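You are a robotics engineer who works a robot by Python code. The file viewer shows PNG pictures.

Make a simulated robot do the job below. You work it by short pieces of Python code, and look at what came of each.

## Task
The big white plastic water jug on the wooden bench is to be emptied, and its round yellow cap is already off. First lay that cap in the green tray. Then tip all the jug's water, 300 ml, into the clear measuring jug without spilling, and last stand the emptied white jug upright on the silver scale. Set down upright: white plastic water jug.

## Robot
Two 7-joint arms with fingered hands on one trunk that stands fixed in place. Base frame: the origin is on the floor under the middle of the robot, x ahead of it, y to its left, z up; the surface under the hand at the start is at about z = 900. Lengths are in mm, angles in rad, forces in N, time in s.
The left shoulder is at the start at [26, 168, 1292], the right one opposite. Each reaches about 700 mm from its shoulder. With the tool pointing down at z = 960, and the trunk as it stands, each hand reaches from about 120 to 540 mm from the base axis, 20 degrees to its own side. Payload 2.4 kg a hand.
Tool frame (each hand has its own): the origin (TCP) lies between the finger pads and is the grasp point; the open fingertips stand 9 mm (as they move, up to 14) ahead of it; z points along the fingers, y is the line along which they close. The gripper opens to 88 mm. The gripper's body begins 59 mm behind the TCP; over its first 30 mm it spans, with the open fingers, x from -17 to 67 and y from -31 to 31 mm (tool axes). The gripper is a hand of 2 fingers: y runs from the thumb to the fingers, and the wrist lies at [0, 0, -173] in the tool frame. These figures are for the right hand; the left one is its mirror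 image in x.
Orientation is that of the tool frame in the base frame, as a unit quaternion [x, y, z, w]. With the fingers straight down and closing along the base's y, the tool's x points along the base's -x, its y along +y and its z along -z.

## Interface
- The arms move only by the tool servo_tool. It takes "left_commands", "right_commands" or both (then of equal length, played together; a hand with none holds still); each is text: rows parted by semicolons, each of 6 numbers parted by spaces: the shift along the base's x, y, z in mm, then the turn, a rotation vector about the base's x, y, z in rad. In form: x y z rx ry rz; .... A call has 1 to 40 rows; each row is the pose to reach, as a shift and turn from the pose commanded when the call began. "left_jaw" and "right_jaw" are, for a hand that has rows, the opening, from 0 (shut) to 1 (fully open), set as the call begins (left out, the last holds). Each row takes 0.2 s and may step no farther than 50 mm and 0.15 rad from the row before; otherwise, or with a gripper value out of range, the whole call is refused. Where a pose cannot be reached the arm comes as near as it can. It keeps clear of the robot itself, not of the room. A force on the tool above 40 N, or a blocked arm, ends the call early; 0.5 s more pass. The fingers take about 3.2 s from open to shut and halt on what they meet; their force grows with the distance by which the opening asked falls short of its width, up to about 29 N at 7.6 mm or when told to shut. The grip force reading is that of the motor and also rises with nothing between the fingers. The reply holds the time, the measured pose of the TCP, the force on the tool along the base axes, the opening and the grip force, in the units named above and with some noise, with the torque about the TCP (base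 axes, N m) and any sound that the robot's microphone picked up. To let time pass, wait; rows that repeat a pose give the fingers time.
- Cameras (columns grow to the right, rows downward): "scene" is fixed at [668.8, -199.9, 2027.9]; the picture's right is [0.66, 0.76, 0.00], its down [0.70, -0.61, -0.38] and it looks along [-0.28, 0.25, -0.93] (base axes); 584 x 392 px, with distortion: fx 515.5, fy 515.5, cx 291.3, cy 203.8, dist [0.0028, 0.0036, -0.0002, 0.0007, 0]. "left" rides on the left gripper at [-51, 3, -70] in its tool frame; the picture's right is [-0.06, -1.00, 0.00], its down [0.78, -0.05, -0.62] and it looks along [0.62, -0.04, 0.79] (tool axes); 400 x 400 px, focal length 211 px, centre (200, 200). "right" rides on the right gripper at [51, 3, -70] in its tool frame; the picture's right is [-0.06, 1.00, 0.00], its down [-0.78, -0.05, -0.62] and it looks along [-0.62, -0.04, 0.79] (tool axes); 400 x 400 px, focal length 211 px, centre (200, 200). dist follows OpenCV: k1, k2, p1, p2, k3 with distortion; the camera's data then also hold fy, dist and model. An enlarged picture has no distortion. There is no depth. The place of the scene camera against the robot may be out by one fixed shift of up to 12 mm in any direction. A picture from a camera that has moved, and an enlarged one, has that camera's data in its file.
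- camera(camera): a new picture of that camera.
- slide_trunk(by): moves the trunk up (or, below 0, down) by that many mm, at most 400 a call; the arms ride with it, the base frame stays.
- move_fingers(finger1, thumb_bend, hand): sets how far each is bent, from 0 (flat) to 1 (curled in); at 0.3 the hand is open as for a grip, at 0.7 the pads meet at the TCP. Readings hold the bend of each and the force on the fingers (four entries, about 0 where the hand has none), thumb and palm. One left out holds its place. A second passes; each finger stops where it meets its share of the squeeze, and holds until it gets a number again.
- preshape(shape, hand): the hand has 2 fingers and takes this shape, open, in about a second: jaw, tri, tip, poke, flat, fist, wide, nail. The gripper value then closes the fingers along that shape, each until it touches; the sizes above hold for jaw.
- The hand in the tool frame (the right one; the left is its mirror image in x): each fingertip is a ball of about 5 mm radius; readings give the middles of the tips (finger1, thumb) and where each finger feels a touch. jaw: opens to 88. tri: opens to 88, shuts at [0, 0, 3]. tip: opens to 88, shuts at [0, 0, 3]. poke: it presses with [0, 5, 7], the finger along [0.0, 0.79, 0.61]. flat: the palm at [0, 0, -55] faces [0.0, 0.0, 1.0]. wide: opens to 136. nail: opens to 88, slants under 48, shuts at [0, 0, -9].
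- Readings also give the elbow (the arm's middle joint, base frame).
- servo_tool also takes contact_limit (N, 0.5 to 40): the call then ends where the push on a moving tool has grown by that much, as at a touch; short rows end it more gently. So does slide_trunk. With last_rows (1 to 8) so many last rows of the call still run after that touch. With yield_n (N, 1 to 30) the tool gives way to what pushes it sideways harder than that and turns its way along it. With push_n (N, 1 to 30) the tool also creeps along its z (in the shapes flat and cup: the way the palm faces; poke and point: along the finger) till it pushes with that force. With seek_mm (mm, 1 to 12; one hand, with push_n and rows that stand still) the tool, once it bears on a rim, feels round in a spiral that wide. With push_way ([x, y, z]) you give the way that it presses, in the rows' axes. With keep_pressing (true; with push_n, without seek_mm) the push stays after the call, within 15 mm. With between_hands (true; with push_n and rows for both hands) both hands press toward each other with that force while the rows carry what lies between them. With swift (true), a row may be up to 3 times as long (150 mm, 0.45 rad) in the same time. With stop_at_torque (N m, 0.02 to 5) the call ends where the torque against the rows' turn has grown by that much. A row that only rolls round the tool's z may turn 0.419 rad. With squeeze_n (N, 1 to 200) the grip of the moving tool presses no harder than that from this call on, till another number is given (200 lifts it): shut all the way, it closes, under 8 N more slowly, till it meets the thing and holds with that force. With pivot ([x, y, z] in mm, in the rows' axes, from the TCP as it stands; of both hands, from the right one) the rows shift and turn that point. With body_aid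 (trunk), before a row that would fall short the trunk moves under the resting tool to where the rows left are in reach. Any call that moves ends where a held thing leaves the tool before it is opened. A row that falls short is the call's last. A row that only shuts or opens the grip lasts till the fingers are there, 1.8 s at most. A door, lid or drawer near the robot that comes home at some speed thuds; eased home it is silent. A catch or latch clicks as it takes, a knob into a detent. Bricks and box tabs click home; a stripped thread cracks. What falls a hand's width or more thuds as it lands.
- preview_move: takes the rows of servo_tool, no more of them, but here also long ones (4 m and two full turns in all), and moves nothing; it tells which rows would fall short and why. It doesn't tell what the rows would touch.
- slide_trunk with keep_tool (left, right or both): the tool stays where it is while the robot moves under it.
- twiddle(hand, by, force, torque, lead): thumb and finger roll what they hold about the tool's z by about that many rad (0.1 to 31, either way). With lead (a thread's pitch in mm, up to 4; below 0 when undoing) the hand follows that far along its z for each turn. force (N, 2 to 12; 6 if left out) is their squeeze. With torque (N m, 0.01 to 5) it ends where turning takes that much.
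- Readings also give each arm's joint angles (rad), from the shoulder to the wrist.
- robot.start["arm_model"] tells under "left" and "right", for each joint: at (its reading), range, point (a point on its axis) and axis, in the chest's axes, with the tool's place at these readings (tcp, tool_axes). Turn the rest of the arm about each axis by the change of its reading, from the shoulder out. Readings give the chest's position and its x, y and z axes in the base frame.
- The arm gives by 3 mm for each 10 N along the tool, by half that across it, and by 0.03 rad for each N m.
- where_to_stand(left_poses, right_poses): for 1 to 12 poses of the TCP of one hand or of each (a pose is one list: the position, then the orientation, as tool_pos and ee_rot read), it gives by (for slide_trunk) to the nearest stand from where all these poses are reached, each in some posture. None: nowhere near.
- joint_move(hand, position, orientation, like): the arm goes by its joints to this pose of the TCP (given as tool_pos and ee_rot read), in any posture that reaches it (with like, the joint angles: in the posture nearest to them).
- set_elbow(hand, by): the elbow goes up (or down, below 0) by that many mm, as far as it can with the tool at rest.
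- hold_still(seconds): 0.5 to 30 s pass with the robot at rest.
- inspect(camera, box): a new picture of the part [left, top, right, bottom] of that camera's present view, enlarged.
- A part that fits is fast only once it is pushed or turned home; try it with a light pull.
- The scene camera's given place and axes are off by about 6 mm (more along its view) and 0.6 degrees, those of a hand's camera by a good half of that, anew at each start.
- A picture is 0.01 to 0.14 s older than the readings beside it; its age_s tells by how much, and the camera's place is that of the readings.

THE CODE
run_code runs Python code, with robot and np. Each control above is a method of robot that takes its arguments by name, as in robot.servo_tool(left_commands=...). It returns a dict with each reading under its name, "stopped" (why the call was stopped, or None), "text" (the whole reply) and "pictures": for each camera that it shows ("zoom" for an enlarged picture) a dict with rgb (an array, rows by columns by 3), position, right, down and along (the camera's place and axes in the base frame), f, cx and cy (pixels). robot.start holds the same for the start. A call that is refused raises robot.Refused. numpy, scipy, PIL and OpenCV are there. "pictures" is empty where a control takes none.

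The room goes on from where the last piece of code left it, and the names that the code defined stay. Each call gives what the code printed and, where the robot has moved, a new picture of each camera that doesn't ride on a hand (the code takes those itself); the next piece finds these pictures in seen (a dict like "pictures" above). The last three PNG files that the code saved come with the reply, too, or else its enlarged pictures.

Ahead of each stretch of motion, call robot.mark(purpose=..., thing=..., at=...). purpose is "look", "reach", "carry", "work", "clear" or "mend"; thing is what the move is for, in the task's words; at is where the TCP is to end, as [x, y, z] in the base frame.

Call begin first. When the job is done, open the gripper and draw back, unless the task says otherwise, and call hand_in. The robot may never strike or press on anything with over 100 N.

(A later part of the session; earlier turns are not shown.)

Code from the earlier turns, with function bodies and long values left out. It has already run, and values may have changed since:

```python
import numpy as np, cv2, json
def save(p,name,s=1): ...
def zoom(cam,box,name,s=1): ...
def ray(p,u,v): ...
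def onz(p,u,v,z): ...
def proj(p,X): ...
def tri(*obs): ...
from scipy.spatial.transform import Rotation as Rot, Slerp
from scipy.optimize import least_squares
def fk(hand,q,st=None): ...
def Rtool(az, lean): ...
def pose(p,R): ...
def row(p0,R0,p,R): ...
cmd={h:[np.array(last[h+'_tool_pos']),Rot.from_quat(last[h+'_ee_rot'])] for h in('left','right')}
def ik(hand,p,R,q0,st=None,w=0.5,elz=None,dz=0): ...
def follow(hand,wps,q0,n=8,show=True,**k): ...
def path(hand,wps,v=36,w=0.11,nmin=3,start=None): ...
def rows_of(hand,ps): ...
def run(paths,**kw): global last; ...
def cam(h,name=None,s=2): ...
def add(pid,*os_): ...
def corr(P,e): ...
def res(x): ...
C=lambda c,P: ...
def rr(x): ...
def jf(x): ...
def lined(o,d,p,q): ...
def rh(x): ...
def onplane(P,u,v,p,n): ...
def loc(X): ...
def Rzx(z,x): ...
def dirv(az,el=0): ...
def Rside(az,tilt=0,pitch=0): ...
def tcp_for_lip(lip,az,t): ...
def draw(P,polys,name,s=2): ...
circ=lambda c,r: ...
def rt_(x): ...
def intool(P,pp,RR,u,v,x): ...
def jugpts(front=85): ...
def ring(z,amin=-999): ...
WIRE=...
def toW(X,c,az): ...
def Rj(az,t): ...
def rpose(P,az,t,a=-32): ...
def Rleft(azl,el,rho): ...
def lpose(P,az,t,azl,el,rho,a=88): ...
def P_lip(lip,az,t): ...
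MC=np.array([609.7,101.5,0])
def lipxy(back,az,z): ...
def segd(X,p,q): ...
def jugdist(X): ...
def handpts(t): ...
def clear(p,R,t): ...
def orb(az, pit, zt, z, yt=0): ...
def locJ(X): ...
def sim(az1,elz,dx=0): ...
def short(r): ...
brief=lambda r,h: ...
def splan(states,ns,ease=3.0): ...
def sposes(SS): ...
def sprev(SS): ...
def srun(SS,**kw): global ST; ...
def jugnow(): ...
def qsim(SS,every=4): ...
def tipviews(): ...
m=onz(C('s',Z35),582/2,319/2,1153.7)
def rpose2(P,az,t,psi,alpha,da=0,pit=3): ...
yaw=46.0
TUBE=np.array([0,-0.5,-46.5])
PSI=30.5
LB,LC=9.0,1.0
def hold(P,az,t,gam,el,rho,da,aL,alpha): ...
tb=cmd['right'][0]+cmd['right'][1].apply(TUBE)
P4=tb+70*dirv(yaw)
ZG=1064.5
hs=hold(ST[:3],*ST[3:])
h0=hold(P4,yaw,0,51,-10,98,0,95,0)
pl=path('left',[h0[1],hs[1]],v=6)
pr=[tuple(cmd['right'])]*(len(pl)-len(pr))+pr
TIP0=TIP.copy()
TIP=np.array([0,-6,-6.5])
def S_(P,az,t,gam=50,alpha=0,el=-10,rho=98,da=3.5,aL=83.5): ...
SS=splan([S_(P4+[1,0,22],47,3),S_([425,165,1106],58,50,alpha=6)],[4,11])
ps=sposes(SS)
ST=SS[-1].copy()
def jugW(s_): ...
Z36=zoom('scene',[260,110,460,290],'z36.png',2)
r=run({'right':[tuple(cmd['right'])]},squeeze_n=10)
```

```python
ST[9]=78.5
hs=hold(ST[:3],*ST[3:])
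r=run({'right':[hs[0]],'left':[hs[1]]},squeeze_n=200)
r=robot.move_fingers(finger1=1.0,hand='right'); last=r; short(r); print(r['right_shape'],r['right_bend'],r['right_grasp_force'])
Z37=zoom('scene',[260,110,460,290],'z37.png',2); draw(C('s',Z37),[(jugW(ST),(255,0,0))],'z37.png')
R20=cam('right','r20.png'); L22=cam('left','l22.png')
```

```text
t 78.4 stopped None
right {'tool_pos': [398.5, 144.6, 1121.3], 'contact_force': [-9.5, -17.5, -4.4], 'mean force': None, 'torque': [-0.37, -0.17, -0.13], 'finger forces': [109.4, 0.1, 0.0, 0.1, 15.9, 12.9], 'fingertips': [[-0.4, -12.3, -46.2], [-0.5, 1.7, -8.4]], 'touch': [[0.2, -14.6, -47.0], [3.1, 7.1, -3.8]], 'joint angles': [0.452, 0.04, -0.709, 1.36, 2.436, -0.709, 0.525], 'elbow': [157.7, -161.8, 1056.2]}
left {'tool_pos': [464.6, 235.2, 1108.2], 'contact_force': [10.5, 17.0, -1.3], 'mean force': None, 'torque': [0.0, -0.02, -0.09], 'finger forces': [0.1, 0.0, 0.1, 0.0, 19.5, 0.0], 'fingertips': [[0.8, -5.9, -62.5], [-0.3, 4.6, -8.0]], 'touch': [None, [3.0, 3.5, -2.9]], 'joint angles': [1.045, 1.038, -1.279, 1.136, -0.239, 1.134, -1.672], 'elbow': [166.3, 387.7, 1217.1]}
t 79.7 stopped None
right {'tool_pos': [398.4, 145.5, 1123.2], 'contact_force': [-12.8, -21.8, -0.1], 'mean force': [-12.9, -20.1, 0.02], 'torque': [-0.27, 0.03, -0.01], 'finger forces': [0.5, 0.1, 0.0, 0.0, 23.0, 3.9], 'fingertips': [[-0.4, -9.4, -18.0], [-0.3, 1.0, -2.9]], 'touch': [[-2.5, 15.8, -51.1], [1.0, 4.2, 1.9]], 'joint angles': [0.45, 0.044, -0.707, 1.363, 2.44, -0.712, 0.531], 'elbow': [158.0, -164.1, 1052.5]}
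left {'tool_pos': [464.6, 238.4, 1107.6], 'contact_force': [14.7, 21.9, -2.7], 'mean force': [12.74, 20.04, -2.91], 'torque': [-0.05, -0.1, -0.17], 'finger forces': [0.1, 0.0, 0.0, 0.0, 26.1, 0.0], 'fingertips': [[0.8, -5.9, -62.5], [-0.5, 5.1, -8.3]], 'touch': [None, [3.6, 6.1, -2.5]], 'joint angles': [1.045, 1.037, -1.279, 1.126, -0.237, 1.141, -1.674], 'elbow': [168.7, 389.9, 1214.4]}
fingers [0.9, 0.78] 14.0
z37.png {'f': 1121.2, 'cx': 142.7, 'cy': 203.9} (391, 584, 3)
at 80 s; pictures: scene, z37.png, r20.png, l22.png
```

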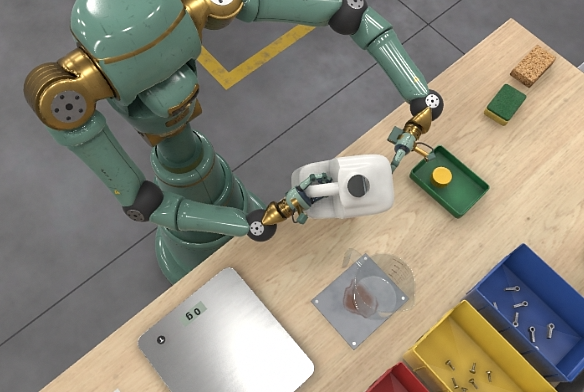

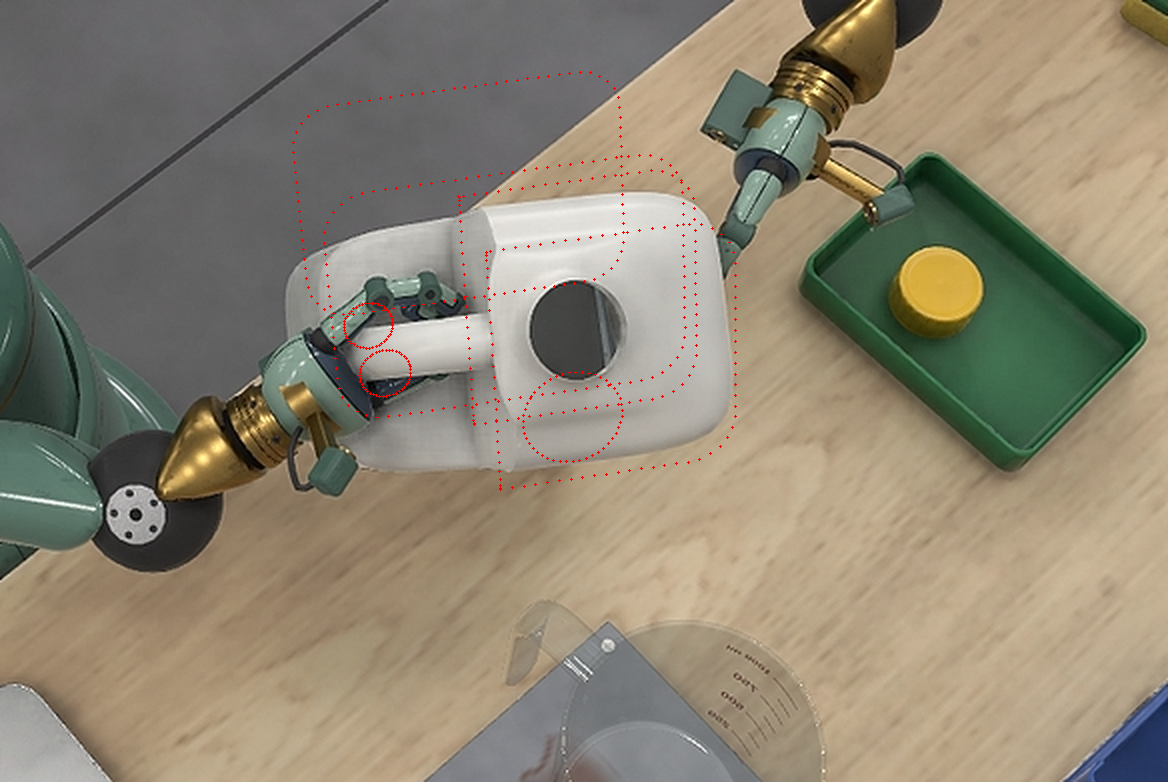

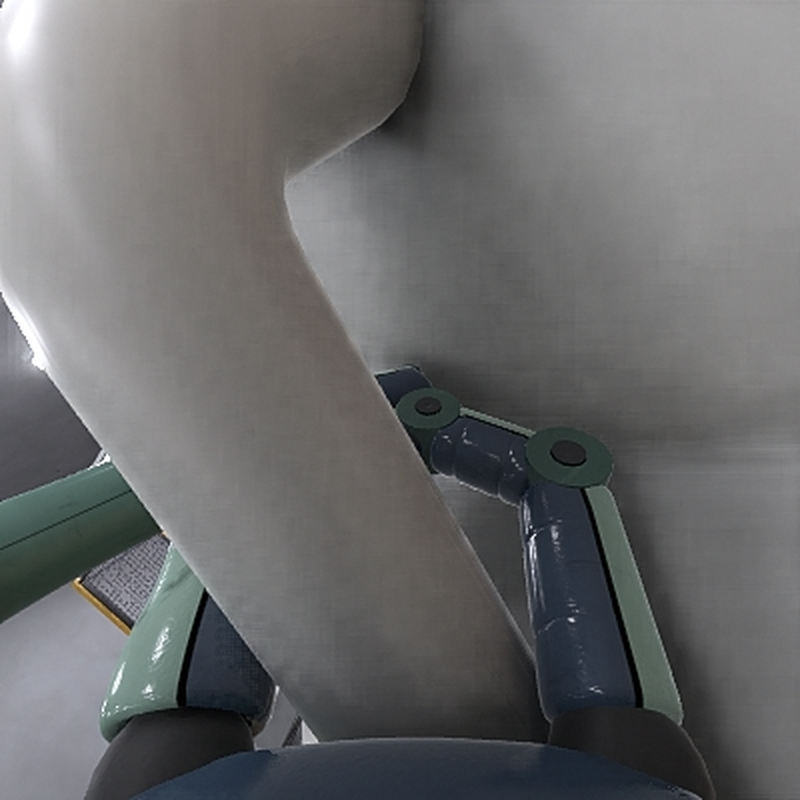

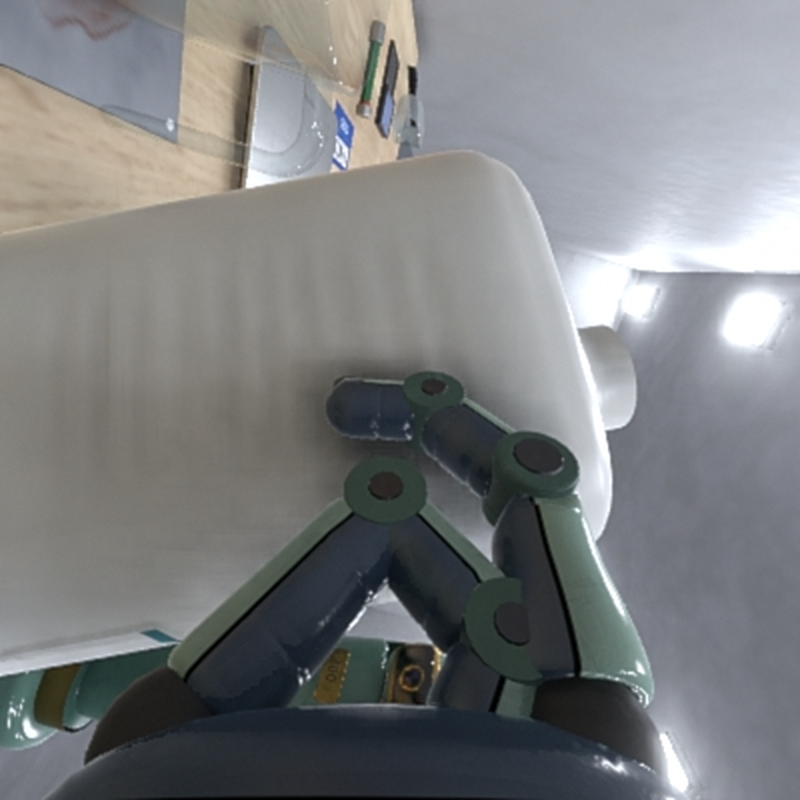

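```python
def jpose(x): return x[:3],Rot.from_euler('z',x[3],degrees=True)*Rot.from_euler('y',x[5],degrees=True)*Rot.from_euler('x',x[4],degrees=True)
def jW(x,X): p_,R_=jpose(x); return p_+R_.apply(np.array(X,float)-[0,0,ZG])
MOUTH=np.c_[21.2*np.cos(np.linspace(0,2*np.pi,360)),21.2*np.sin(np.linspace(0,2*np.pi,360)),np.full(360,1153.7)]
def fitjug(x0,mouth=(),pts=(),tubes=()):
    def f(x):
        out=[]; M=jW(x,MOUTH)
        for c,P,l in mouth:
            for u,v in l: o,d=ray(C(c,P),u/2,v/2); out.append(np.linalg.norm(np.cross(M-o,d),axis=1).min())
        for c,P,(u,v),X in pts: o,d=ray(C(c,P),u/2,v/2); out+=list(0.5*np.cross(jW(x,X)-o,d))
        for c,P,l in tubes:
            for u,v in l: out.append(lined(*ray(C(c,P),u/2,v/2),jW(x,[-70,0,1040]),jW(x,[-70,0,1090]))-11.7)
        return np.r_[out,0.02*(x-x0)]
    s_=least_squares(f,x0,diff_step=None); print('fit',s_.x.round(1),'rms',np.sqrt((s_.fun**2).mean()).round(2)); return s_.x
XJ=fitjug(np.r_[ST[:3],58,20,0],mouth=[('s',Z37,[(529,330),(578,279),(627,328),(578,380)])],pts=[('s',Z37,(493,250),[-24,44,1122])][:0]+[('s',Z37,(485,208),[-23,57,1107]),('s',Z37,(510,471),[-23,-57,1107])],tubes=[('r',R20,[(110,470),(200,580),(260,660),(330,295),(400,425),(480,560)])])
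def injug(x,X): p_,R_=jpose(x); return R_.inv().apply(np.array(X)-p_)+[0,0,ZG]
def tw(h,X): return np.array(last[h+'_tool_pos'])+Rot.from_quat(last[h+'_ee_rot']).apply(X)
print('left contact',injug(XJ,tw('left',last['left_touch'][1])),'thumb',injug(XJ,tw('right',last['right_touch'][1])),'ring',injug(XJ,tw('right',TUBE)))
draw(C('s',Z37),[(jW(XJ,WIRE),(255,0,0))],'z37.png'); draw(C('l',L22),[(jW(XJ,WIRE),(255,0,0))],'l22.png')
for az in (74,80):
  ks=[(ST[:3],58,50)]+[(P_lip(lipxy(22,a_,z_),a_,t_),a_,t_+33) for a_,z_,t_ in[(66,1140,55),(70,1120,75),(az-3,1090,110),(az,1078,140),(az,1076,155),(az,1076,170)]]
  follow('right',[rpose2(*k,PSI,6,3.5) for k in ks],last['right_joint angles'],n=12)
```

```text
fit [ 427.1  162.8 1097.1   58.1   21.8    5.3] rms 0.3
left contact [  81.93    17.467 1071.685] thumb [ -28.256   20.128 1080.031] ring [ -70.584    2.194 1064.147]
[ 502.613  120.461 1129.249] e0.0 [ 0.71 -0.11 -0.59  0.79  2.73 -0.89  0.93] el [ 214. -123. 1101.] wr [ 432.  -14. 1042.]
[ 502.83   112.479 1138.47 ] e0.0 [ 0.64 -0.03 -0.65  1.05  2.82 -0.63  1.26] el [ 199. -143. 1084.] wr [ 414.  -16. 1058.]
[ 526.724  102.325 1152.267] e0.0 [ 0.66  0.06 -0.73  1.31  2.86 -0.11  1.86] el [ 203. -165. 1086.] wr [ 403.  -15. 1107.]
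[ 564.027   87.305 1160.286] e0.0 [ 1.04  0.26 -1.17  1.28  2.86  0.14  2.84] el [ 260. -213. 1161.] wr [ 434.  -33. 1159.]
[ 585.089   81.266 1160.139] e27.6 [ 1.06  0.2  -1.15  1.13  2.86  0.08  3.  ] el [ 264. -198. 1164.] wr [ 453.  -33. 1153.]
[ 605.893   75.3   1156.257] e64.4 [ 1.03  0.06 -1.    0.88  2.86 -0.04  3.  ] el [ 263. -161. 1158.] wr [ 473.  -26. 1136.]
[ 502.613  120.461 1129.249] e0.0 [ 0.71 -0.11 -0.59  0.79  2.73 -0.89  0.93] el [ 214. -123. 1101.] wr [ 432.  -14. 1042.]
[ 502.83   112.479 1138.47 ] e0.0 [ 0.64 -0.03 -0.65  1.05  2.82 -0.63  1.26] el [ 199. -143. 1084.] wr [ 414.  -16. 1058.]
[ 527.093   93.647 1152.267] e0.0 [ 0.73  0.14 -0.81  1.27  2.86 -0.22  2.  ] el [ 215. -187. 1098.] wr [ 416.  -36. 1107.]
[ 565.761   82.608 1160.286] e0.0 [ 1.09  0.29 -1.21  1.21  2.86 -0.02  2.9 ] el [ 264. -219. 1172.] wr [ 449.  -50. 1159.]
[ 587.339   78.804 1160.139] e32.2 [ 1.09  0.2  -1.16  1.02  2.86 -0.12  3.  ] el [ 268. -196. 1171.] wr [ 470.  -48. 1149.]
[ 608.653   75.046 1156.257] e61.5 [ 1.28 -0.22 -1.    0.03  2.86 -0.65  3.  ] el [ 277.  -86. 1225.] wr [ 509.  -47. 1138.]
at 80 s; pictures: z37.png, l22.png
```

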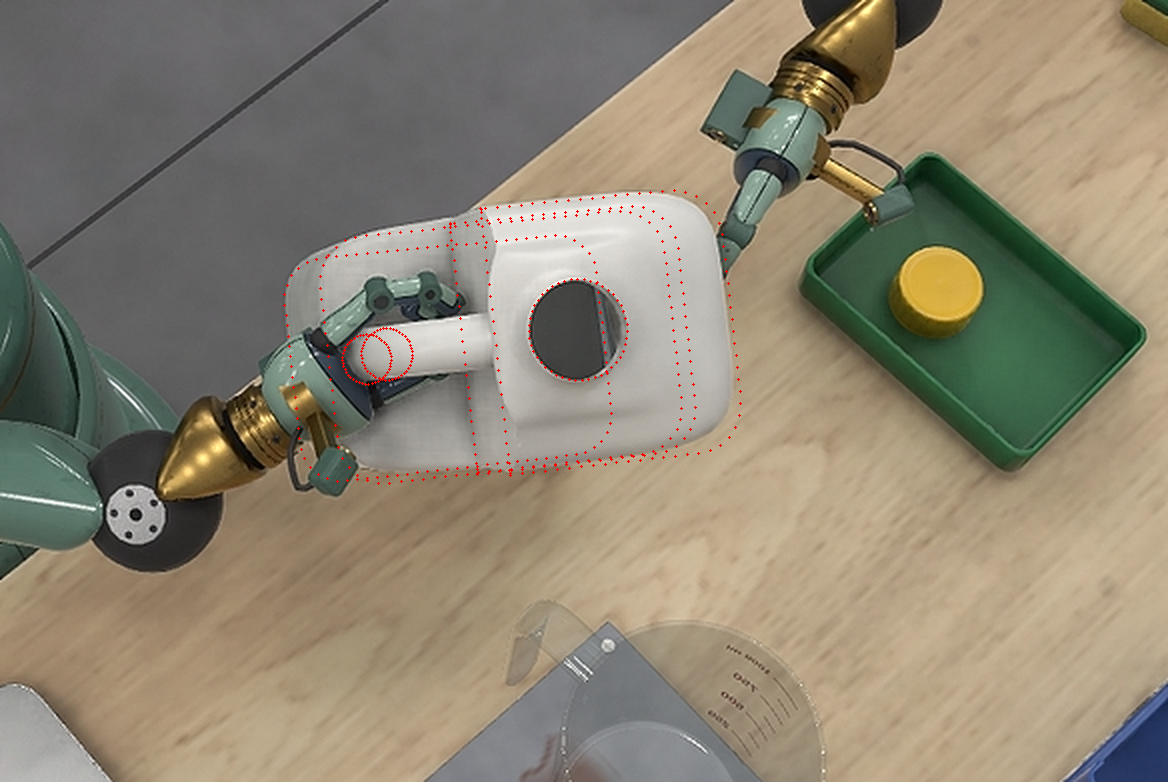

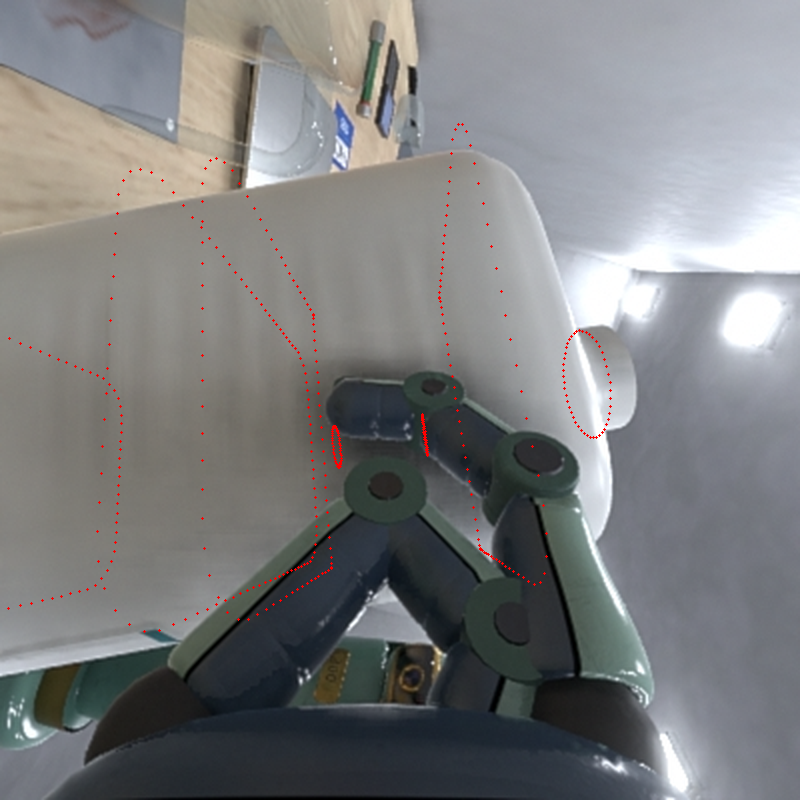

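```python
XJ=fitjug(XJ,mouth=[('s',Z37,[(529,330),(578,279),(627,328),(578,380)]),('l',L22,[(612,327),(632,360),(635,400),(622,427)])],pts=[('s',Z37,(485,208),[-23,57,1107]),('s',Z37,(510,471),[-23,-57,1107])],tubes=[('r',R20,[(110,470),(200,580),(260,660),(330,295),(400,425),(480,560)])])
def contacts(): print('left contact',injug(XJ,tw('left',last['left_touch'][1])),'right',[None if t_ is None else injug(XJ,tw('right',t_)) for t_ in (last.get('right_touch') or [])],'ring',injug(XJ,tw('right',TUBE)))
contacts()
# state: P(3), az, hand tilt, pitch, gamma, da, aL, left's sideways and upward offset
def hold(P,az,th,pit,gam,da,aL,lb,lu):
    B=Rot.from_euler('z',az,degrees=True)*Rot.from_euler('y',pit,degrees=True)
    Rr=B*Rot.from_euler('x',th,degrees=True)*Rzx(dirv(PSI,3),[0,0,1])*Rot.from_euler('z',6,degrees=True)
    RL=Rleft(az-180+gam,-10+pit,98)
    return (np.array(P)+B.apply([-70+da,0,0])-Rr.apply(TUBE),Rr),(np.array(P)+B.apply([aL,lb,lu])-RL.apply(TIP),RL)
lo=Rot.from_euler('x',50,degrees=True).apply([0,LB,LC])
ST=np.r_[ST[:3],58,50,0,50,3.5,78.5,lo[1],lo[2]]
hs=hold(ST[:3],*ST[3:]); print(hs[0][0]-cmd['right'][0],hs[1][0]-cmd['left'][0])
SS=splan([np.r_[458,140,1125,65,88,0,49,3.5,80,2,13]],[10]); print(sprev(SS))
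robot.mark(purpose='carry',thing='white plastic water jug',at=[500,115,1140])
r=run(sposes(SS)); 
if not r['stopped']: ST=SS[-1].copy()
Z38=zoom('scene',[270,140,460,330],'z38.png',2); R21=cam('right','r21.png'); L23=cam('left','l23.png')
```

```text
fit [ 431.5  161.  1105.9   57.    21.6    4.1] rms 0.5
left contact [  81.666   19.274 1059.46 ] right [array([ -65.418,   -9.142, 1044.952]), array([ -28.264,   20.92 , 1070.869])] ring [ -70.854    2.627 1056.134]
[0. 0. 0.] [0. 0. 0.]
every row is in reach
t 82.2 stopped None
right {'tool_pos': [449.6, 111.5, 1143.8], 'contact_force': [-7.2, -17.6, -4.9], 'mean force': None, 'torque': [-0.34, -0.27, 0.14], 'finger forces': [1.7, 0.0, 0.0, 0.0, 10.5, 16.0], 'fingertips': [[0.3, -15.3, -15.5], [0.2, -12.0, 5.7]], 'touch': [[-3.0, 14.8, -49.6], [2.3, -20.1, -40.8]], 'joint angles': [0.44, -0.038, -0.518, 1.307, 2.463, -0.695, 1.129], 'elbow': [156.9, -144.5, 1055.4]}
left {'tool_pos': [492.1, 217.2, 1130.1], 'contact_force': [7.7, 17.4, -1.6], 'mean force': None, 'torque': [-0.02, 0.06, -0.05], 'finger forces': [0.0, 0.1, 0.0, 0.0, 19.5, 0.1], 'fingertips': [[0.8, -5.9, -62.5], [-0.5, 5.1, -8.3]], 'touch': [None, [2.2, 5.5, -2.8]], 'joint angles': [1.1, 1.025, -1.278, 1.216, -0.258, 0.949, -1.569], 'elbow': [169.8, 386.0, 1223.1]}
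z38.png {'f': 1061.9, 'cx': 140.3, 'cy': 131.3} (391, 584, 3)
at 82 s; pictures: scene, z38.png, r21.png, l23.png
```

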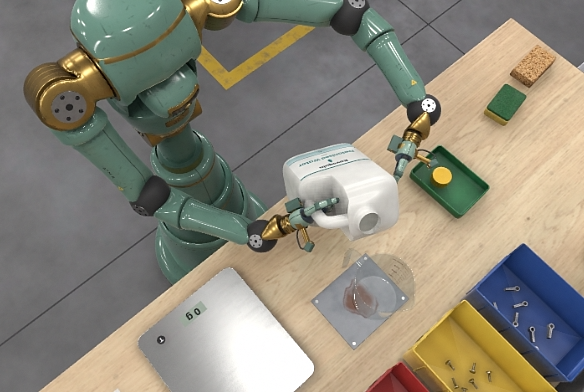

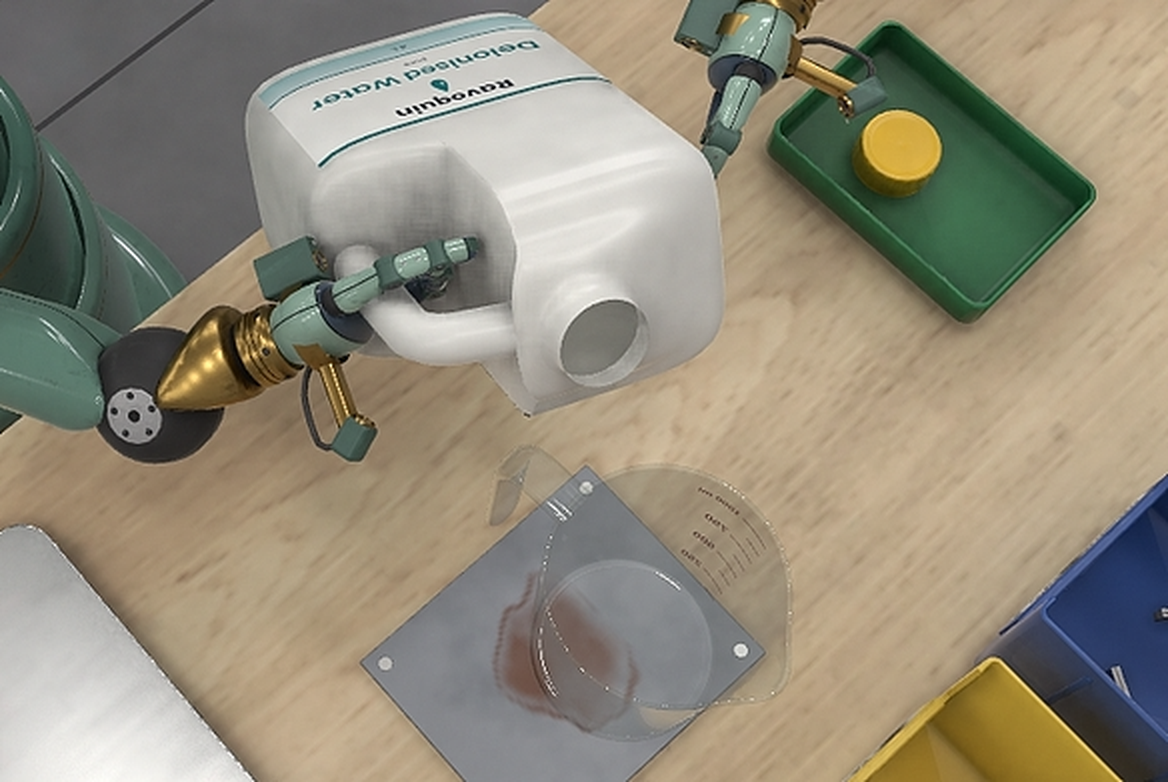

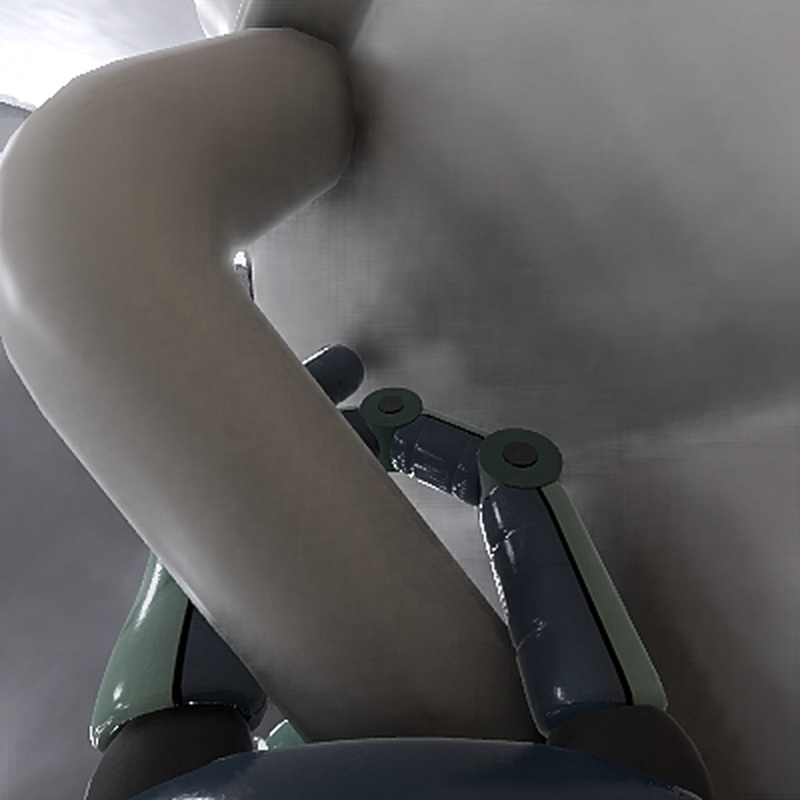

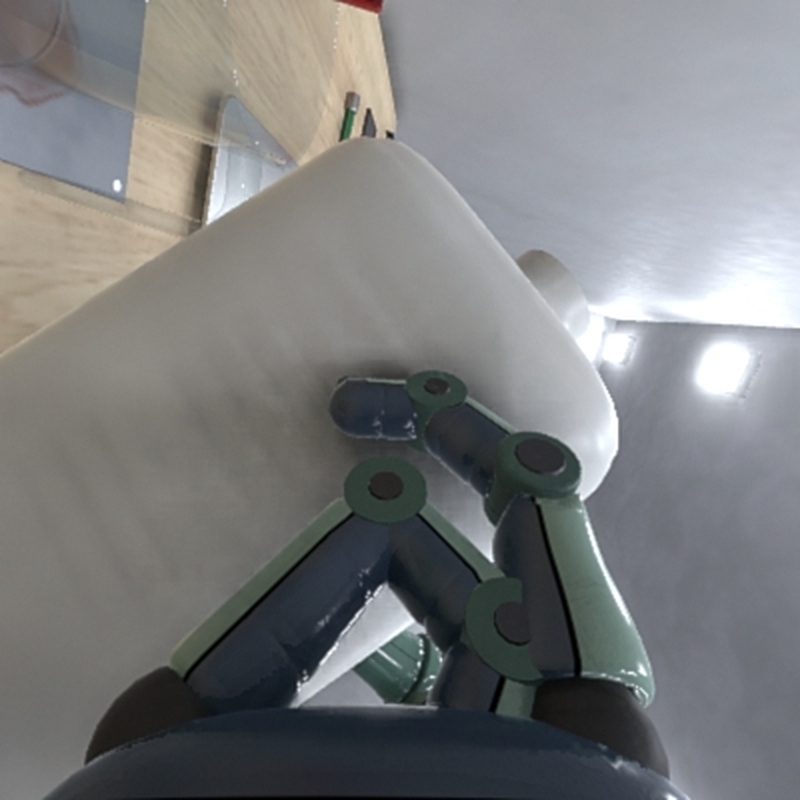

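```python
XJ=fitjug(np.r_[ST[:3],65,50,3],mouth=[('s',Z38,[(559,350),(575,315),(612,299),(640,310),(649,335),(630,372),(595,386),(570,376)]),('l',L23,[(540,251),(565,270),(585,300),(589,320)])],pts=[('s',Z38,(443,144),[-23,57,1045]),('s',Z38,(530,414),[-23,-57,1107])],tubes=[('r',R21,[(60,425),(150,545),(240,655),(280,330),(380,455),(480,590)])])
contacts()
def lipnow(x): M=jW(x,MOUTH); return M[M[:,2].argmin()]
print('lip',lipnow(XJ),'state',ST)
draw(C('s',Z38),[(jW(XJ,WIRE),(255,0,0)),(circ(MC+[0,0,1050],59),(0,0,255))],'z38.png')
```

```text
fit [ 459.8  140.1 1125.3   69.2   51.4    1.1] rms 0.35
left contact [  84.018    2.539 1064.23 ] right [array([ -64.847,  -11.405, 1046.284]), array([ -76.007,   10.629, 1072.995])] ring [ -70.422   -2.471 1058.193]
lip [ 537.818  111.973 1164.332] state [ 458.   140.  1125.    65.    88.     0.    49.     3.5   80.     2.
   13. ]
at 82 s; pictures: z38.png
```

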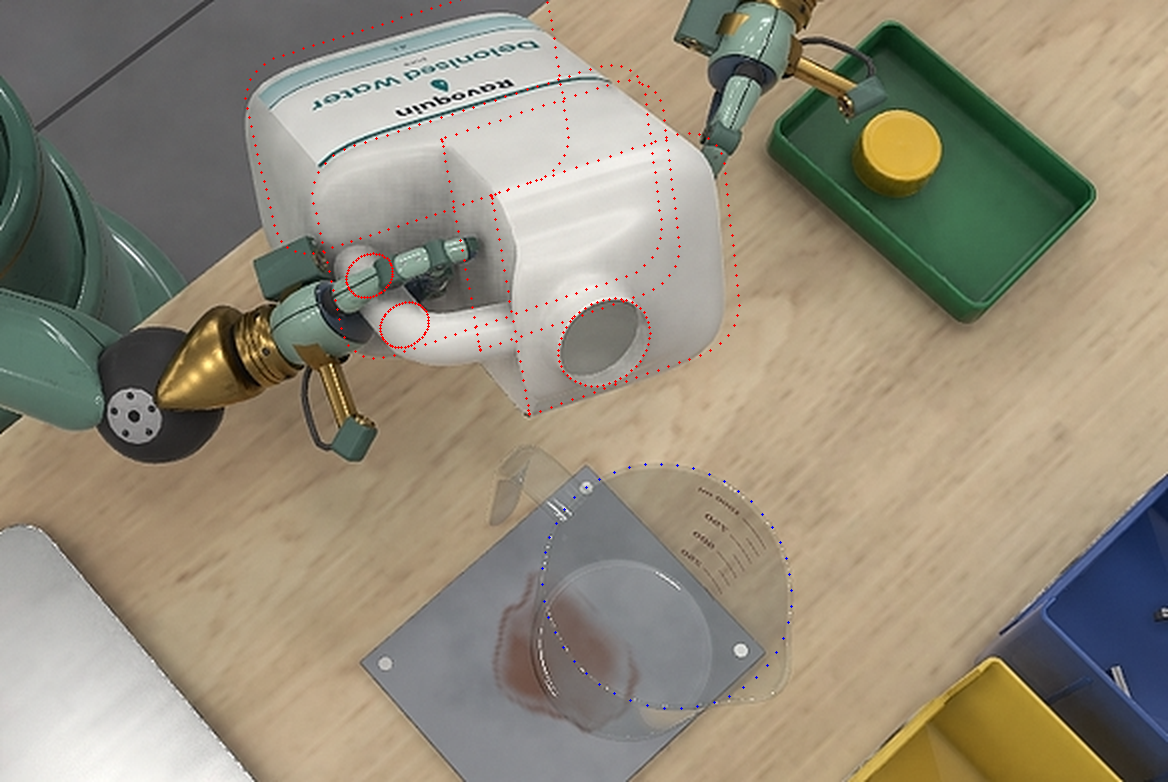

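```python
def setmodel():
    global MD
    B=Rot.from_euler('z',ST[3],degrees=True)*Rot.from_euler('y',ST[5],degrees=True); ring_=tw('right',TUBE)
    MD=dict(daz=XJ[3]-ST[3],lag=ST[4]-XJ[4],dp=XJ[5]-ST[5],ringJ=injug(XJ,ring_),off=B.inv().apply(ring_-ST[:3])); print(MD)
def predict(s_,dl=0):
    B=Rot.from_euler('z',s_[3],degrees=True)*Rot.from_euler('y',s_[5],degrees=True)
    x=np.r_[0,0,0,s_[3]+MD['daz'],s_[4]-MD['lag']-dl,s_[5]+MD['dp']]; x[:3]=s_[:3]+B.apply(MD['off'])-jW(x,MD['ringJ']); return x
def aim(t,az,pit,back,z,gam=49,aL=80):
    s_=np.r_[0,0,0,az,t+MD['lag'],pit,gam,3.5,aL,2,13]; s_[:3]=lipxy(back,az+MD['daz'],z)-lipnow(predict(s_)); return s_
OBST=np.r_[circ(MC+[0,0,1051],60),[[x,101.5+y,z] for x,z in[(545,1043),(535,1043),(525,1043),(512,1036),(504,1020)] for y in(-13,0,13)],[[685,101,1051]]]
def clr(x):
    X=injug(x,OBST); d1=np.linalg.norm(np.maximum(np.c_[np.abs(X[:,0])-83,np.abs(X[:,1])-58,X[:,2]-1112],0),axis=1)
    d2=np.linalg.norm(np.maximum(np.c_[np.hypot(X[:,0],X[:,1])-22,X[:,2]-1154],0),axis=1); d3=np.linalg.norm(np.maximum(np.c_[np.abs(X[:,0])-60,np.abs(X[:,1])-45,X[:,2]-1130],0),axis=1)
    return min(d1.min(),d2.min(),d3.min())
setmodel()
K=[aim(70,68,0,32,1130),aim(88,70,0,22,1110),aim(105,72,0,20,1093),aim(120,74,2,20,1084),aim(135,76,7,16,1082,51),aim(150,77,13,12,1085,52),aim(165,78,18,10,1090,53)]
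SS=splan(K,[5,4,4,4,4,4,4],ease=1)
for s_ in SS[1::2]: x=predict(s_); print(round(x[4]),'eff',round(np.degrees(np.arccos(jpose(x)[1].apply([0,0,1])[2]))),lipnow(x).round(),'clr',round(clr(x)),round(clr(predict(s_,8))))
qsim(SS,3); print(sprev(SS))
```

```text
{'daz': np.float64(4.239103539705454), 'lag': np.float64(36.57863354327914), 'dp': np.float64(1.0618635367247324), 'ringJ': array([ -70.422,   -2.471, 1058.193]), 'off': array([-69.745,  -3.399,  -4.267])}
57 eff 57 [ 554.  112. 1153.] clr 39 38
65 eff 65 [ 571.  111. 1139.] clr 31 31
73 eff 73 [ 582.  111. 1126.] clr 26 28
82 eff 82 [ 587.  109. 1116.] clr 22 29
92 eff 92 [ 589.  107. 1106.] clr 20 27
101 eff 101 [ 590.  106. 1097.] clr 19 24
109 eff 109 [ 590.  106. 1090.] clr 21 23
116 eff 116 [ 590.  106. 1086.] clr 23 24
124 eff 124 [ 591.  105. 1083.] clr 23 27
132 eff 132 [ 593.  105. 1082.] clr 24 28
140 eff 139 [ 595.  104. 1082.] clr 27 28
148 eff 145 [ 597.  103. 1084.] clr 29 29
155 eff 151 [ 598.  103. 1087.] clr 33 32
163 eff 155 [ 599.  103. 1089.] clr 38 36
right 97 [ 0.49 -0.07 -0.51  1.22  2.52 -0.65  1.23] e0.0 [ 169. -134. 1063.]
right 110 [ 0.52 -0.07 -0.53  1.19  2.58 -0.56  1.4 ] e0.0 [ 176. -135. 1068.]
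right 124 [ 0.55 -0.01 -0.6   1.29  2.65 -0.36  1.64] e0.0 [ 180. -150. 1069.]
right 137 [ 0.61  0.07 -0.7   1.35  2.76 -0.18  1.85] e0.0 [ 193. -169. 1077.]
right 149 [ 0.71  0.16 -0.83  1.39  2.86 -0.01  2.08] e0.0 [ 212. -191. 1095.]
right 161 [ 0.93  0.27 -1.07  1.4   2.86  0.14  2.51] e0.0 [ 244. -217. 1138.]
right 172 [ 1.23  0.32 -1.41  1.32  2.86  0.19  3.  ] e8.0 [ 276. -227. 1202.]
right 176 [ 1.22  0.3  -1.39  1.27  2.86  0.16  3.  ] e21.7 [ 276. -221. 1199.]
right 180 [ 1.21  0.27 -1.36  1.21  2.86  0.14  3.  ] e35.5 [ 277. -213. 1197.]
right 184 [ 1.2   0.24 -1.34  1.16  2.86  0.12  3.  ] e49.0 [ 277. -205. 1195.]
right 188 [ 1.19  0.21 -1.32  1.1   2.86  0.1   3.  ] e62.1 [ 278. -197. 1193.]
right 192 [ 1.19  0.18 -1.29  1.05  2.86  0.08  3.  ] e74.8 [ 278. -189. 1191.]
right 196 [ 1.18  0.14 -1.27  0.99  2.86  0.07  3.  ] e87.1 [ 278. -180. 1190.]
right 200 [ 1.17  0.1  -1.24  0.93  2.86  0.06  3.  ] e99.1 [ 278. -170. 1189.]
right 202 [ 1.17  0.08 -1.22  0.89  2.86  0.06  3.  ] e105.0 [ 278. -164. 1189.]
left 97 [ 1.11  0.96 -1.28  1.14 -0.26  0.94 -1.57] e0.0 [ 187.  374. 1216.]
left 110 [ 1.12  0.93 -1.28  1.1  -0.27  0.92 -1.56] e0.0 [ 193.  369. 1215.]
left 124 [ 1.14  0.94 -1.29  1.14 -0.28  0.86 -1.53] e0.0 [ 193.  370. 1219.]
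left 137 [ 1.16  0.94 -1.29  1.17 -0.28  0.81 -1.5 ] e0.0 [ 194.  371. 1222.]
left 149 [ 1.17  0.93 -1.29  1.18 -0.29  0.77 -1.48] e0.0 [ 196.  369. 1224.]
left 161 [ 1.17  0.9  -1.26  1.15 -0.26  0.75 -1.5 ] e0.0 [ 201.  364. 1221.]
left 172 [ 1.13  0.84 -1.2   1.08 -0.21  0.72 -1.57] e0.0 [ 209.  353. 1212.]
left 184 [ 1.12  0.74 -1.13  0.92 -0.16  0.79 -1.64] e0.0 [ 224.  332. 1203.]
left 196 [ 1.13  0.64 -1.08  0.76 -0.13  0.85 -1.71] e0.0 [ 239.  310. 1199.]
right hand would fall short: row 21, 22, 23, 24, 25, 26, 27, 28, 29 (row 21: joint 5, 7 at its end (1 is at the shoulder); short by 4.0 mm and 0.035 rad; another posture of the arm reaches the last pose; with body_aid the robot looks for a place from which the rows are in reach)
at 82 s; pictures: scene
```

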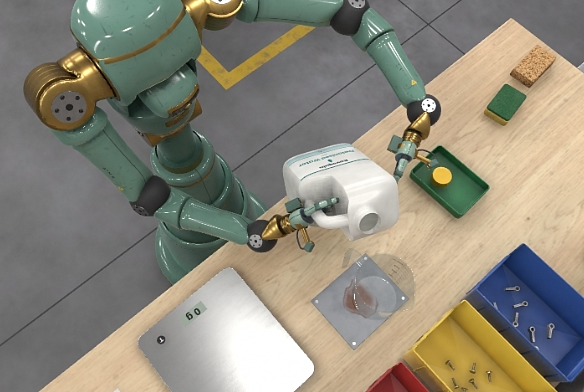

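```python
def trial(azE,pitE,gamE=53,tE=165,show=False):
    K=[aim(70,68,0,32,1130),aim(88,70,0,22,1110),aim(105,70+(azE-70)*.25,0,20,1093),aim(120,70+(azE-70)*.5,pitE*.2,20,1084),aim(135,70+(azE-70)*.75,pitE*.5,18,1082,51),aim(150,azE,pitE*.8,18,1082,gamE),aim(tE,azE,pitE,18,1082,gamE)]
    SS=splan(K,[5,4,4,4,4,4,4],ease=1); ps=sposes(SS); out=[]
    for h in('right','left'):
        q=np.array(last[h+'_joint angles']); best=None
        for s_,(p,R) in zip(SS,ps[h]):
            q,e=ik(h,p,R,q)
            if e>1.5: break
            x=predict(s_); best=(round(x[4]),round(np.degrees(np.arccos(jpose(x)[1].apply([0,0,1])[2]))),q.round(2),fk(h,q)[2][3].round())
        out.append(best)
    print(azE,pitE,'R',out[0],'L',out[1][:2],out[1][2][3]); return SS
for azE in (68,73,78):
    for pitE in (0,-8,-16): SS=trial(azE,pitE)
```

```text
68 0 R (140, 140, array([ 1.1 ,  0.28, -1.26,  1.38,  2.86,  0.36,  2.97]), array([ 266., -217., 1174.])) L (163, 163) 0.21
68 -8 R (144, 143, array([ 0.99,  0.25, -1.09,  1.35,  2.86,  0.28,  2.92]), array([ 254., -210., 1150.])) L (165, 164) 0.44
68 -16 R (151, 149, array([ 0.92,  0.21, -0.97,  1.29,  2.86,  0.16,  2.98]), array([ 246., -202., 1136.])) L (165, 159) 0.66
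73 0 R (140, 140, array([ 1.13,  0.31, -1.28,  1.35,  2.86,  0.24,  3.  ]), array([ 267., -224., 1179.])) L (165, 165) 0.71
73 -8 R (144, 143, array([ 1.05,  0.29, -1.15,  1.31,  2.86,  0.16,  3.  ]), array([ 259., -220., 1163.])) L (165, 164) 0.81
73 -16 R (148, 146, array([ 0.94,  0.24, -1.  ,  1.26,  2.86,  0.05,  2.97]), array([ 248., -210., 1141.])) L (165, 159) 0.91
78 0 R (136, 136, array([ 1.08,  0.31, -1.21,  1.33,  2.86,  0.13,  2.89]), array([ 262., -227., 1170.])) L (165, 165) 0.96
78 -8 R (140, 140, array([ 1.03,  0.3 , -1.13,  1.29,  2.86,  0.05,  2.92]), array([ 257., -222., 1159.])) L (165, 164) 1.02
78 -16 R (144, 143, array([ 0.96,  0.26, -1.01,  1.23,  2.86, -0.06,  2.93]), array([ 250., -214., 1145.])) L (165, 159) 1.08
at 82 s; pictures: none, as the robot has not moved
```

```python
SS=splan([aim(70,68,0,30,1128),aim(86,70,0,21,1109)],[6,7]); print(sprev(SS),min(clr(predict(s_)) for s_ in SS))
robot.mark(purpose='work',thing='water into the clear measuring jug',at=[float(x) for x in sposes(SS)['right'][-1][0].round()])
r=run(sposes(SS)); 
if not r['stopped']: ST=SS[-1].copy()
def look(n):
    Z=zoom('scene',[300,170,470,330],'z.png',2); draw(C('s',Z),[(jW(predict(ST),MOUTH[::12]),(255,0,0))],'z.png'); return Z,cam('right','r.png'),cam('left','l.png')
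Z39,R22,L24=look(0); print(predict(ST),lipnow(predict(ST)))
```

```text
every row is in reach 17.862808432963902
t 85.3 stopped None
right {'tool_pos': [501.6, 97.4, 1141.0], 'contact_force': [-6.3, -15.7, -4.6], 'mean force': None, 'torque': [-0.33, -0.41, 0.4], 'finger forces': [3.1, 0.1, 0.0, 0.0, 7.2, 20.3], 'fingertips': [[0.1, -17.1, -12.1], [0.8, -20.3, 8.4]], 'touch': [[-3.1, 14.3, -49.0], [2.0, -21.3, -41.7]], 'joint angles': [0.506, -0.052, -0.494, 1.26, 2.426, -0.461, 1.747], 'elbow': [171.5, -138.3, 1066.0]}
left {'tool_pos': [526.1, 210.7, 1133.2], 'contact_force': [7.1, 16.5, -1.3], 'mean force': None, 'torque': [0.0, 0.02, -0.1], 'finger forces': [0.1, 0.0, 0.1, 0.0, 16.8, 0.0], 'fingertips': [[0.8, -5.9, -62.5], [0.1, 3.9, -6.6]], 'touch': [None, [2.6, 3.8, -1.7]], 'joint angles': [1.136, 0.929, -1.276, 1.105, -0.281, 0.887, -1.541], 'elbow': [196.1, 369.6, 1218.4]}
z.png {'f': 1261.8, 'cx': 62.8, 'cy': 82.6} (391, 584, 3)
[ 502.429  131.774 1123.927   74.239   86.       1.062] [ 589.49   107.204 1109.   ]
at 85 s; pictures: scene, z.png, r.png, l.png
```

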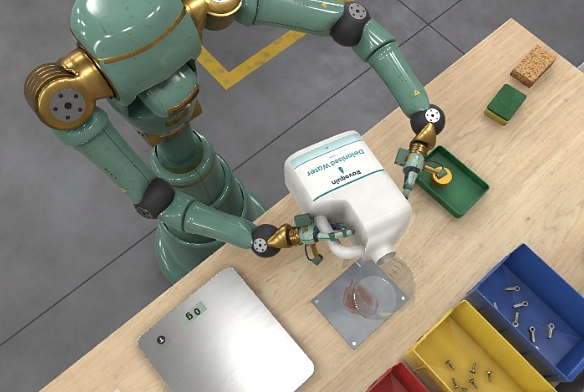

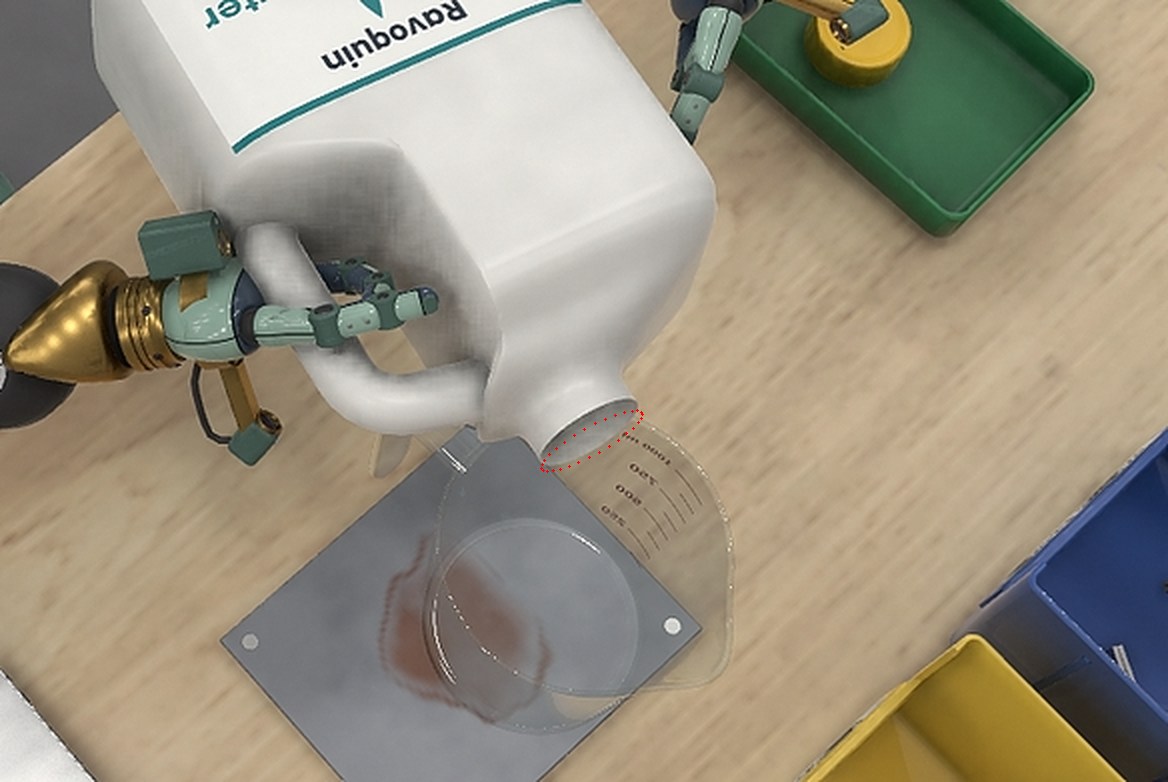

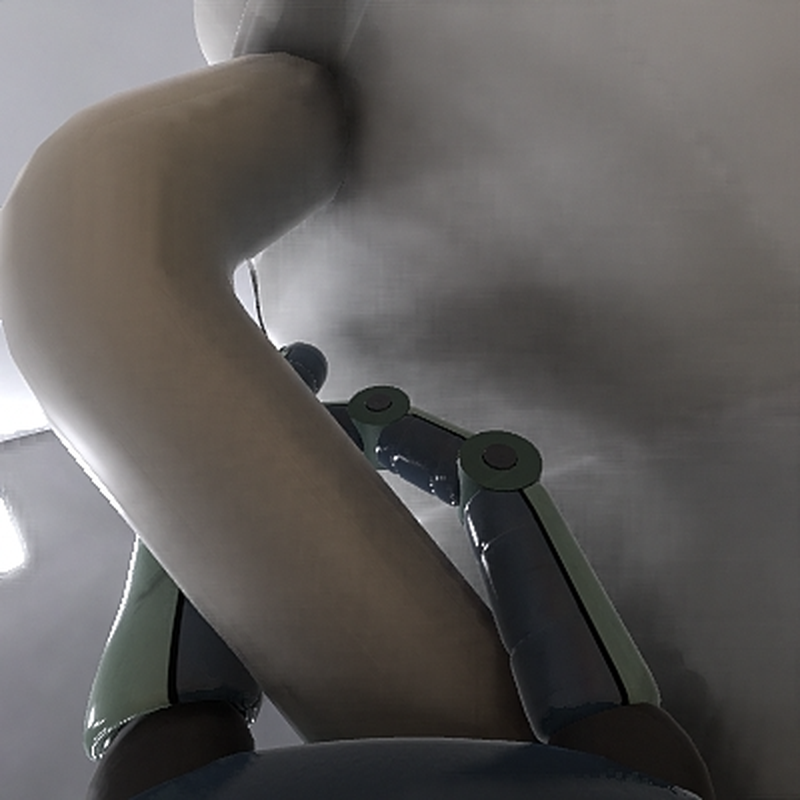

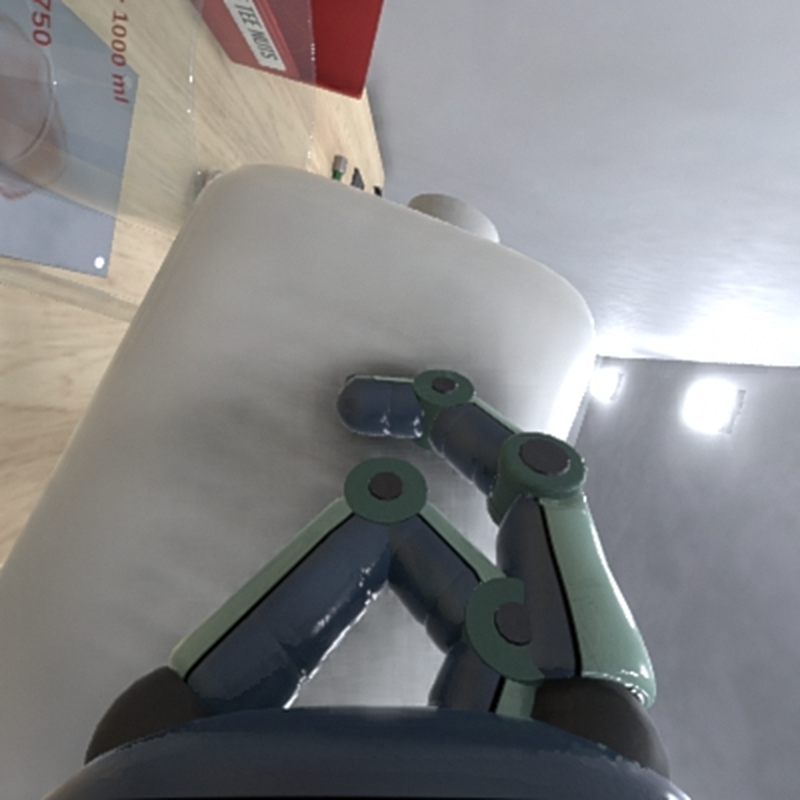

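```python
XJ=fitjug(predict(ST),mouth=[('s',Z39,[(541,457),(560,428),(595,406),(625,399),(639,408),(620,437),(580,461),(552,467)]),('l',L24,[(425,195),(455,199),(485,218),(498,235)])],pts=[('s',Z39,(397,143),[-23,57,1045]),('s',Z39,(483,270),[-23,57,1107])],tubes=[('r',R22,[(60,440),(150,555),(240,660),(280,350),(380,465),(480,590)])])
contacts(); print('lip',lipnow(XJ)); setmodel()
SS=splan([aim(93,71,-1,18,1104,aL=79.5),aim(104,72,-2,18,1093,aL=79.5)],[8,10],ease=2); print(sprev(SS),min(clr(predict(s_)) for s_ in SS))
```

```text
fit [ 502.   130.7 1120.5   73.5   78.2    2.6] rms 0.58
left contact [  82.456   13.779 1063.96 ] right [array([ -65.204,   -5.746, 1044.613]), array([ -79.362,   11.922, 1073.493])] ring [ -71.546    0.658 1057.009]
lip [ 590.103  105.539 1117.987]
{'daz': np.float64(3.527911193279948), 'lag': np.float64(44.364282155476886), 'dp': np.float64(2.611541378441267), 'ringJ': array([ -71.546,    0.658, 1057.009]), 'off': array([-72.066,  -1.185,  -3.678])}
every row is in reach 17.9613568849443
at 85 s; pictures: scene
```

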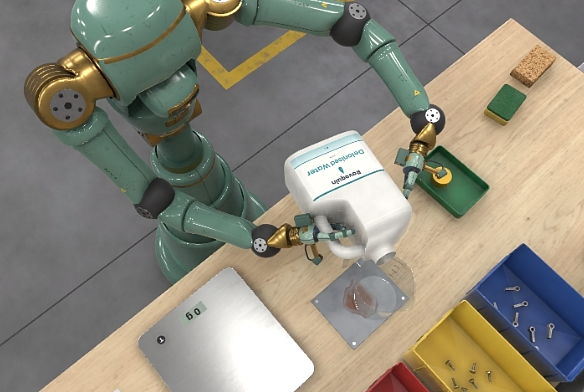

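```python
r=run(sposes(SS)); 
if not r['stopped']: ST=SS[-1].copy()
Z40,R23,L25=look(0); print(predict(ST),lipnow(predict(ST)))
```

```text
t 89.4 stopped None
right {'tool_pos': [520.0, 91.4, 1149.6], 'contact_force': [-7.3, -17.1, -4.2], 'mean force': None, 'torque': [-0.11, -0.22, 0.67], 'finger forces': [5.9, 0.0, 0.0, 0.0, 2.0, 21.2], 'fingertips': [[0.3, -17.4, -7.4], [0.2, -21.8, 8.4]], 'touch': [[-1.1, 13.8, -46.5], [2.7, -20.2, -41.4]], 'joint angles': [0.618, 0.093, -0.703, 1.375, 2.468, -0.105, 2.344], 'elbow': [190.8, -176.3, 1078.2]}
left {'tool_pos': [533.9, 208.3, 1152.6], 'contact_force': [7.2, 17.7, -0.5], 'mean force': None, 'torque': [0.03, 0.0, -0.07], 'finger forces': [0.0, 0.0, 0.0, 0.0, 18.2, 0.0], 'fingertips': [[0.8, -5.9, -62.5], [-0.8, 4.9, -8.2]], 'touch': [None, [2.7, 4.2, -2.0]], 'joint angles': [1.208, 0.949, -1.311, 1.169, -0.34, 0.805, -1.435], 'elbow': [195.2, 370.5, 1231.9]}
z.png {'f': 1261.8, 'cx': 62.8, 'cy': 82.6} (391, 584, 3)
[ 513.476  126.513 1135.148   75.528  104.       0.612] [ 592.271  105.998 1093.   ]
at 90 s; pictures: scene, z.png, r.png, l.png
```

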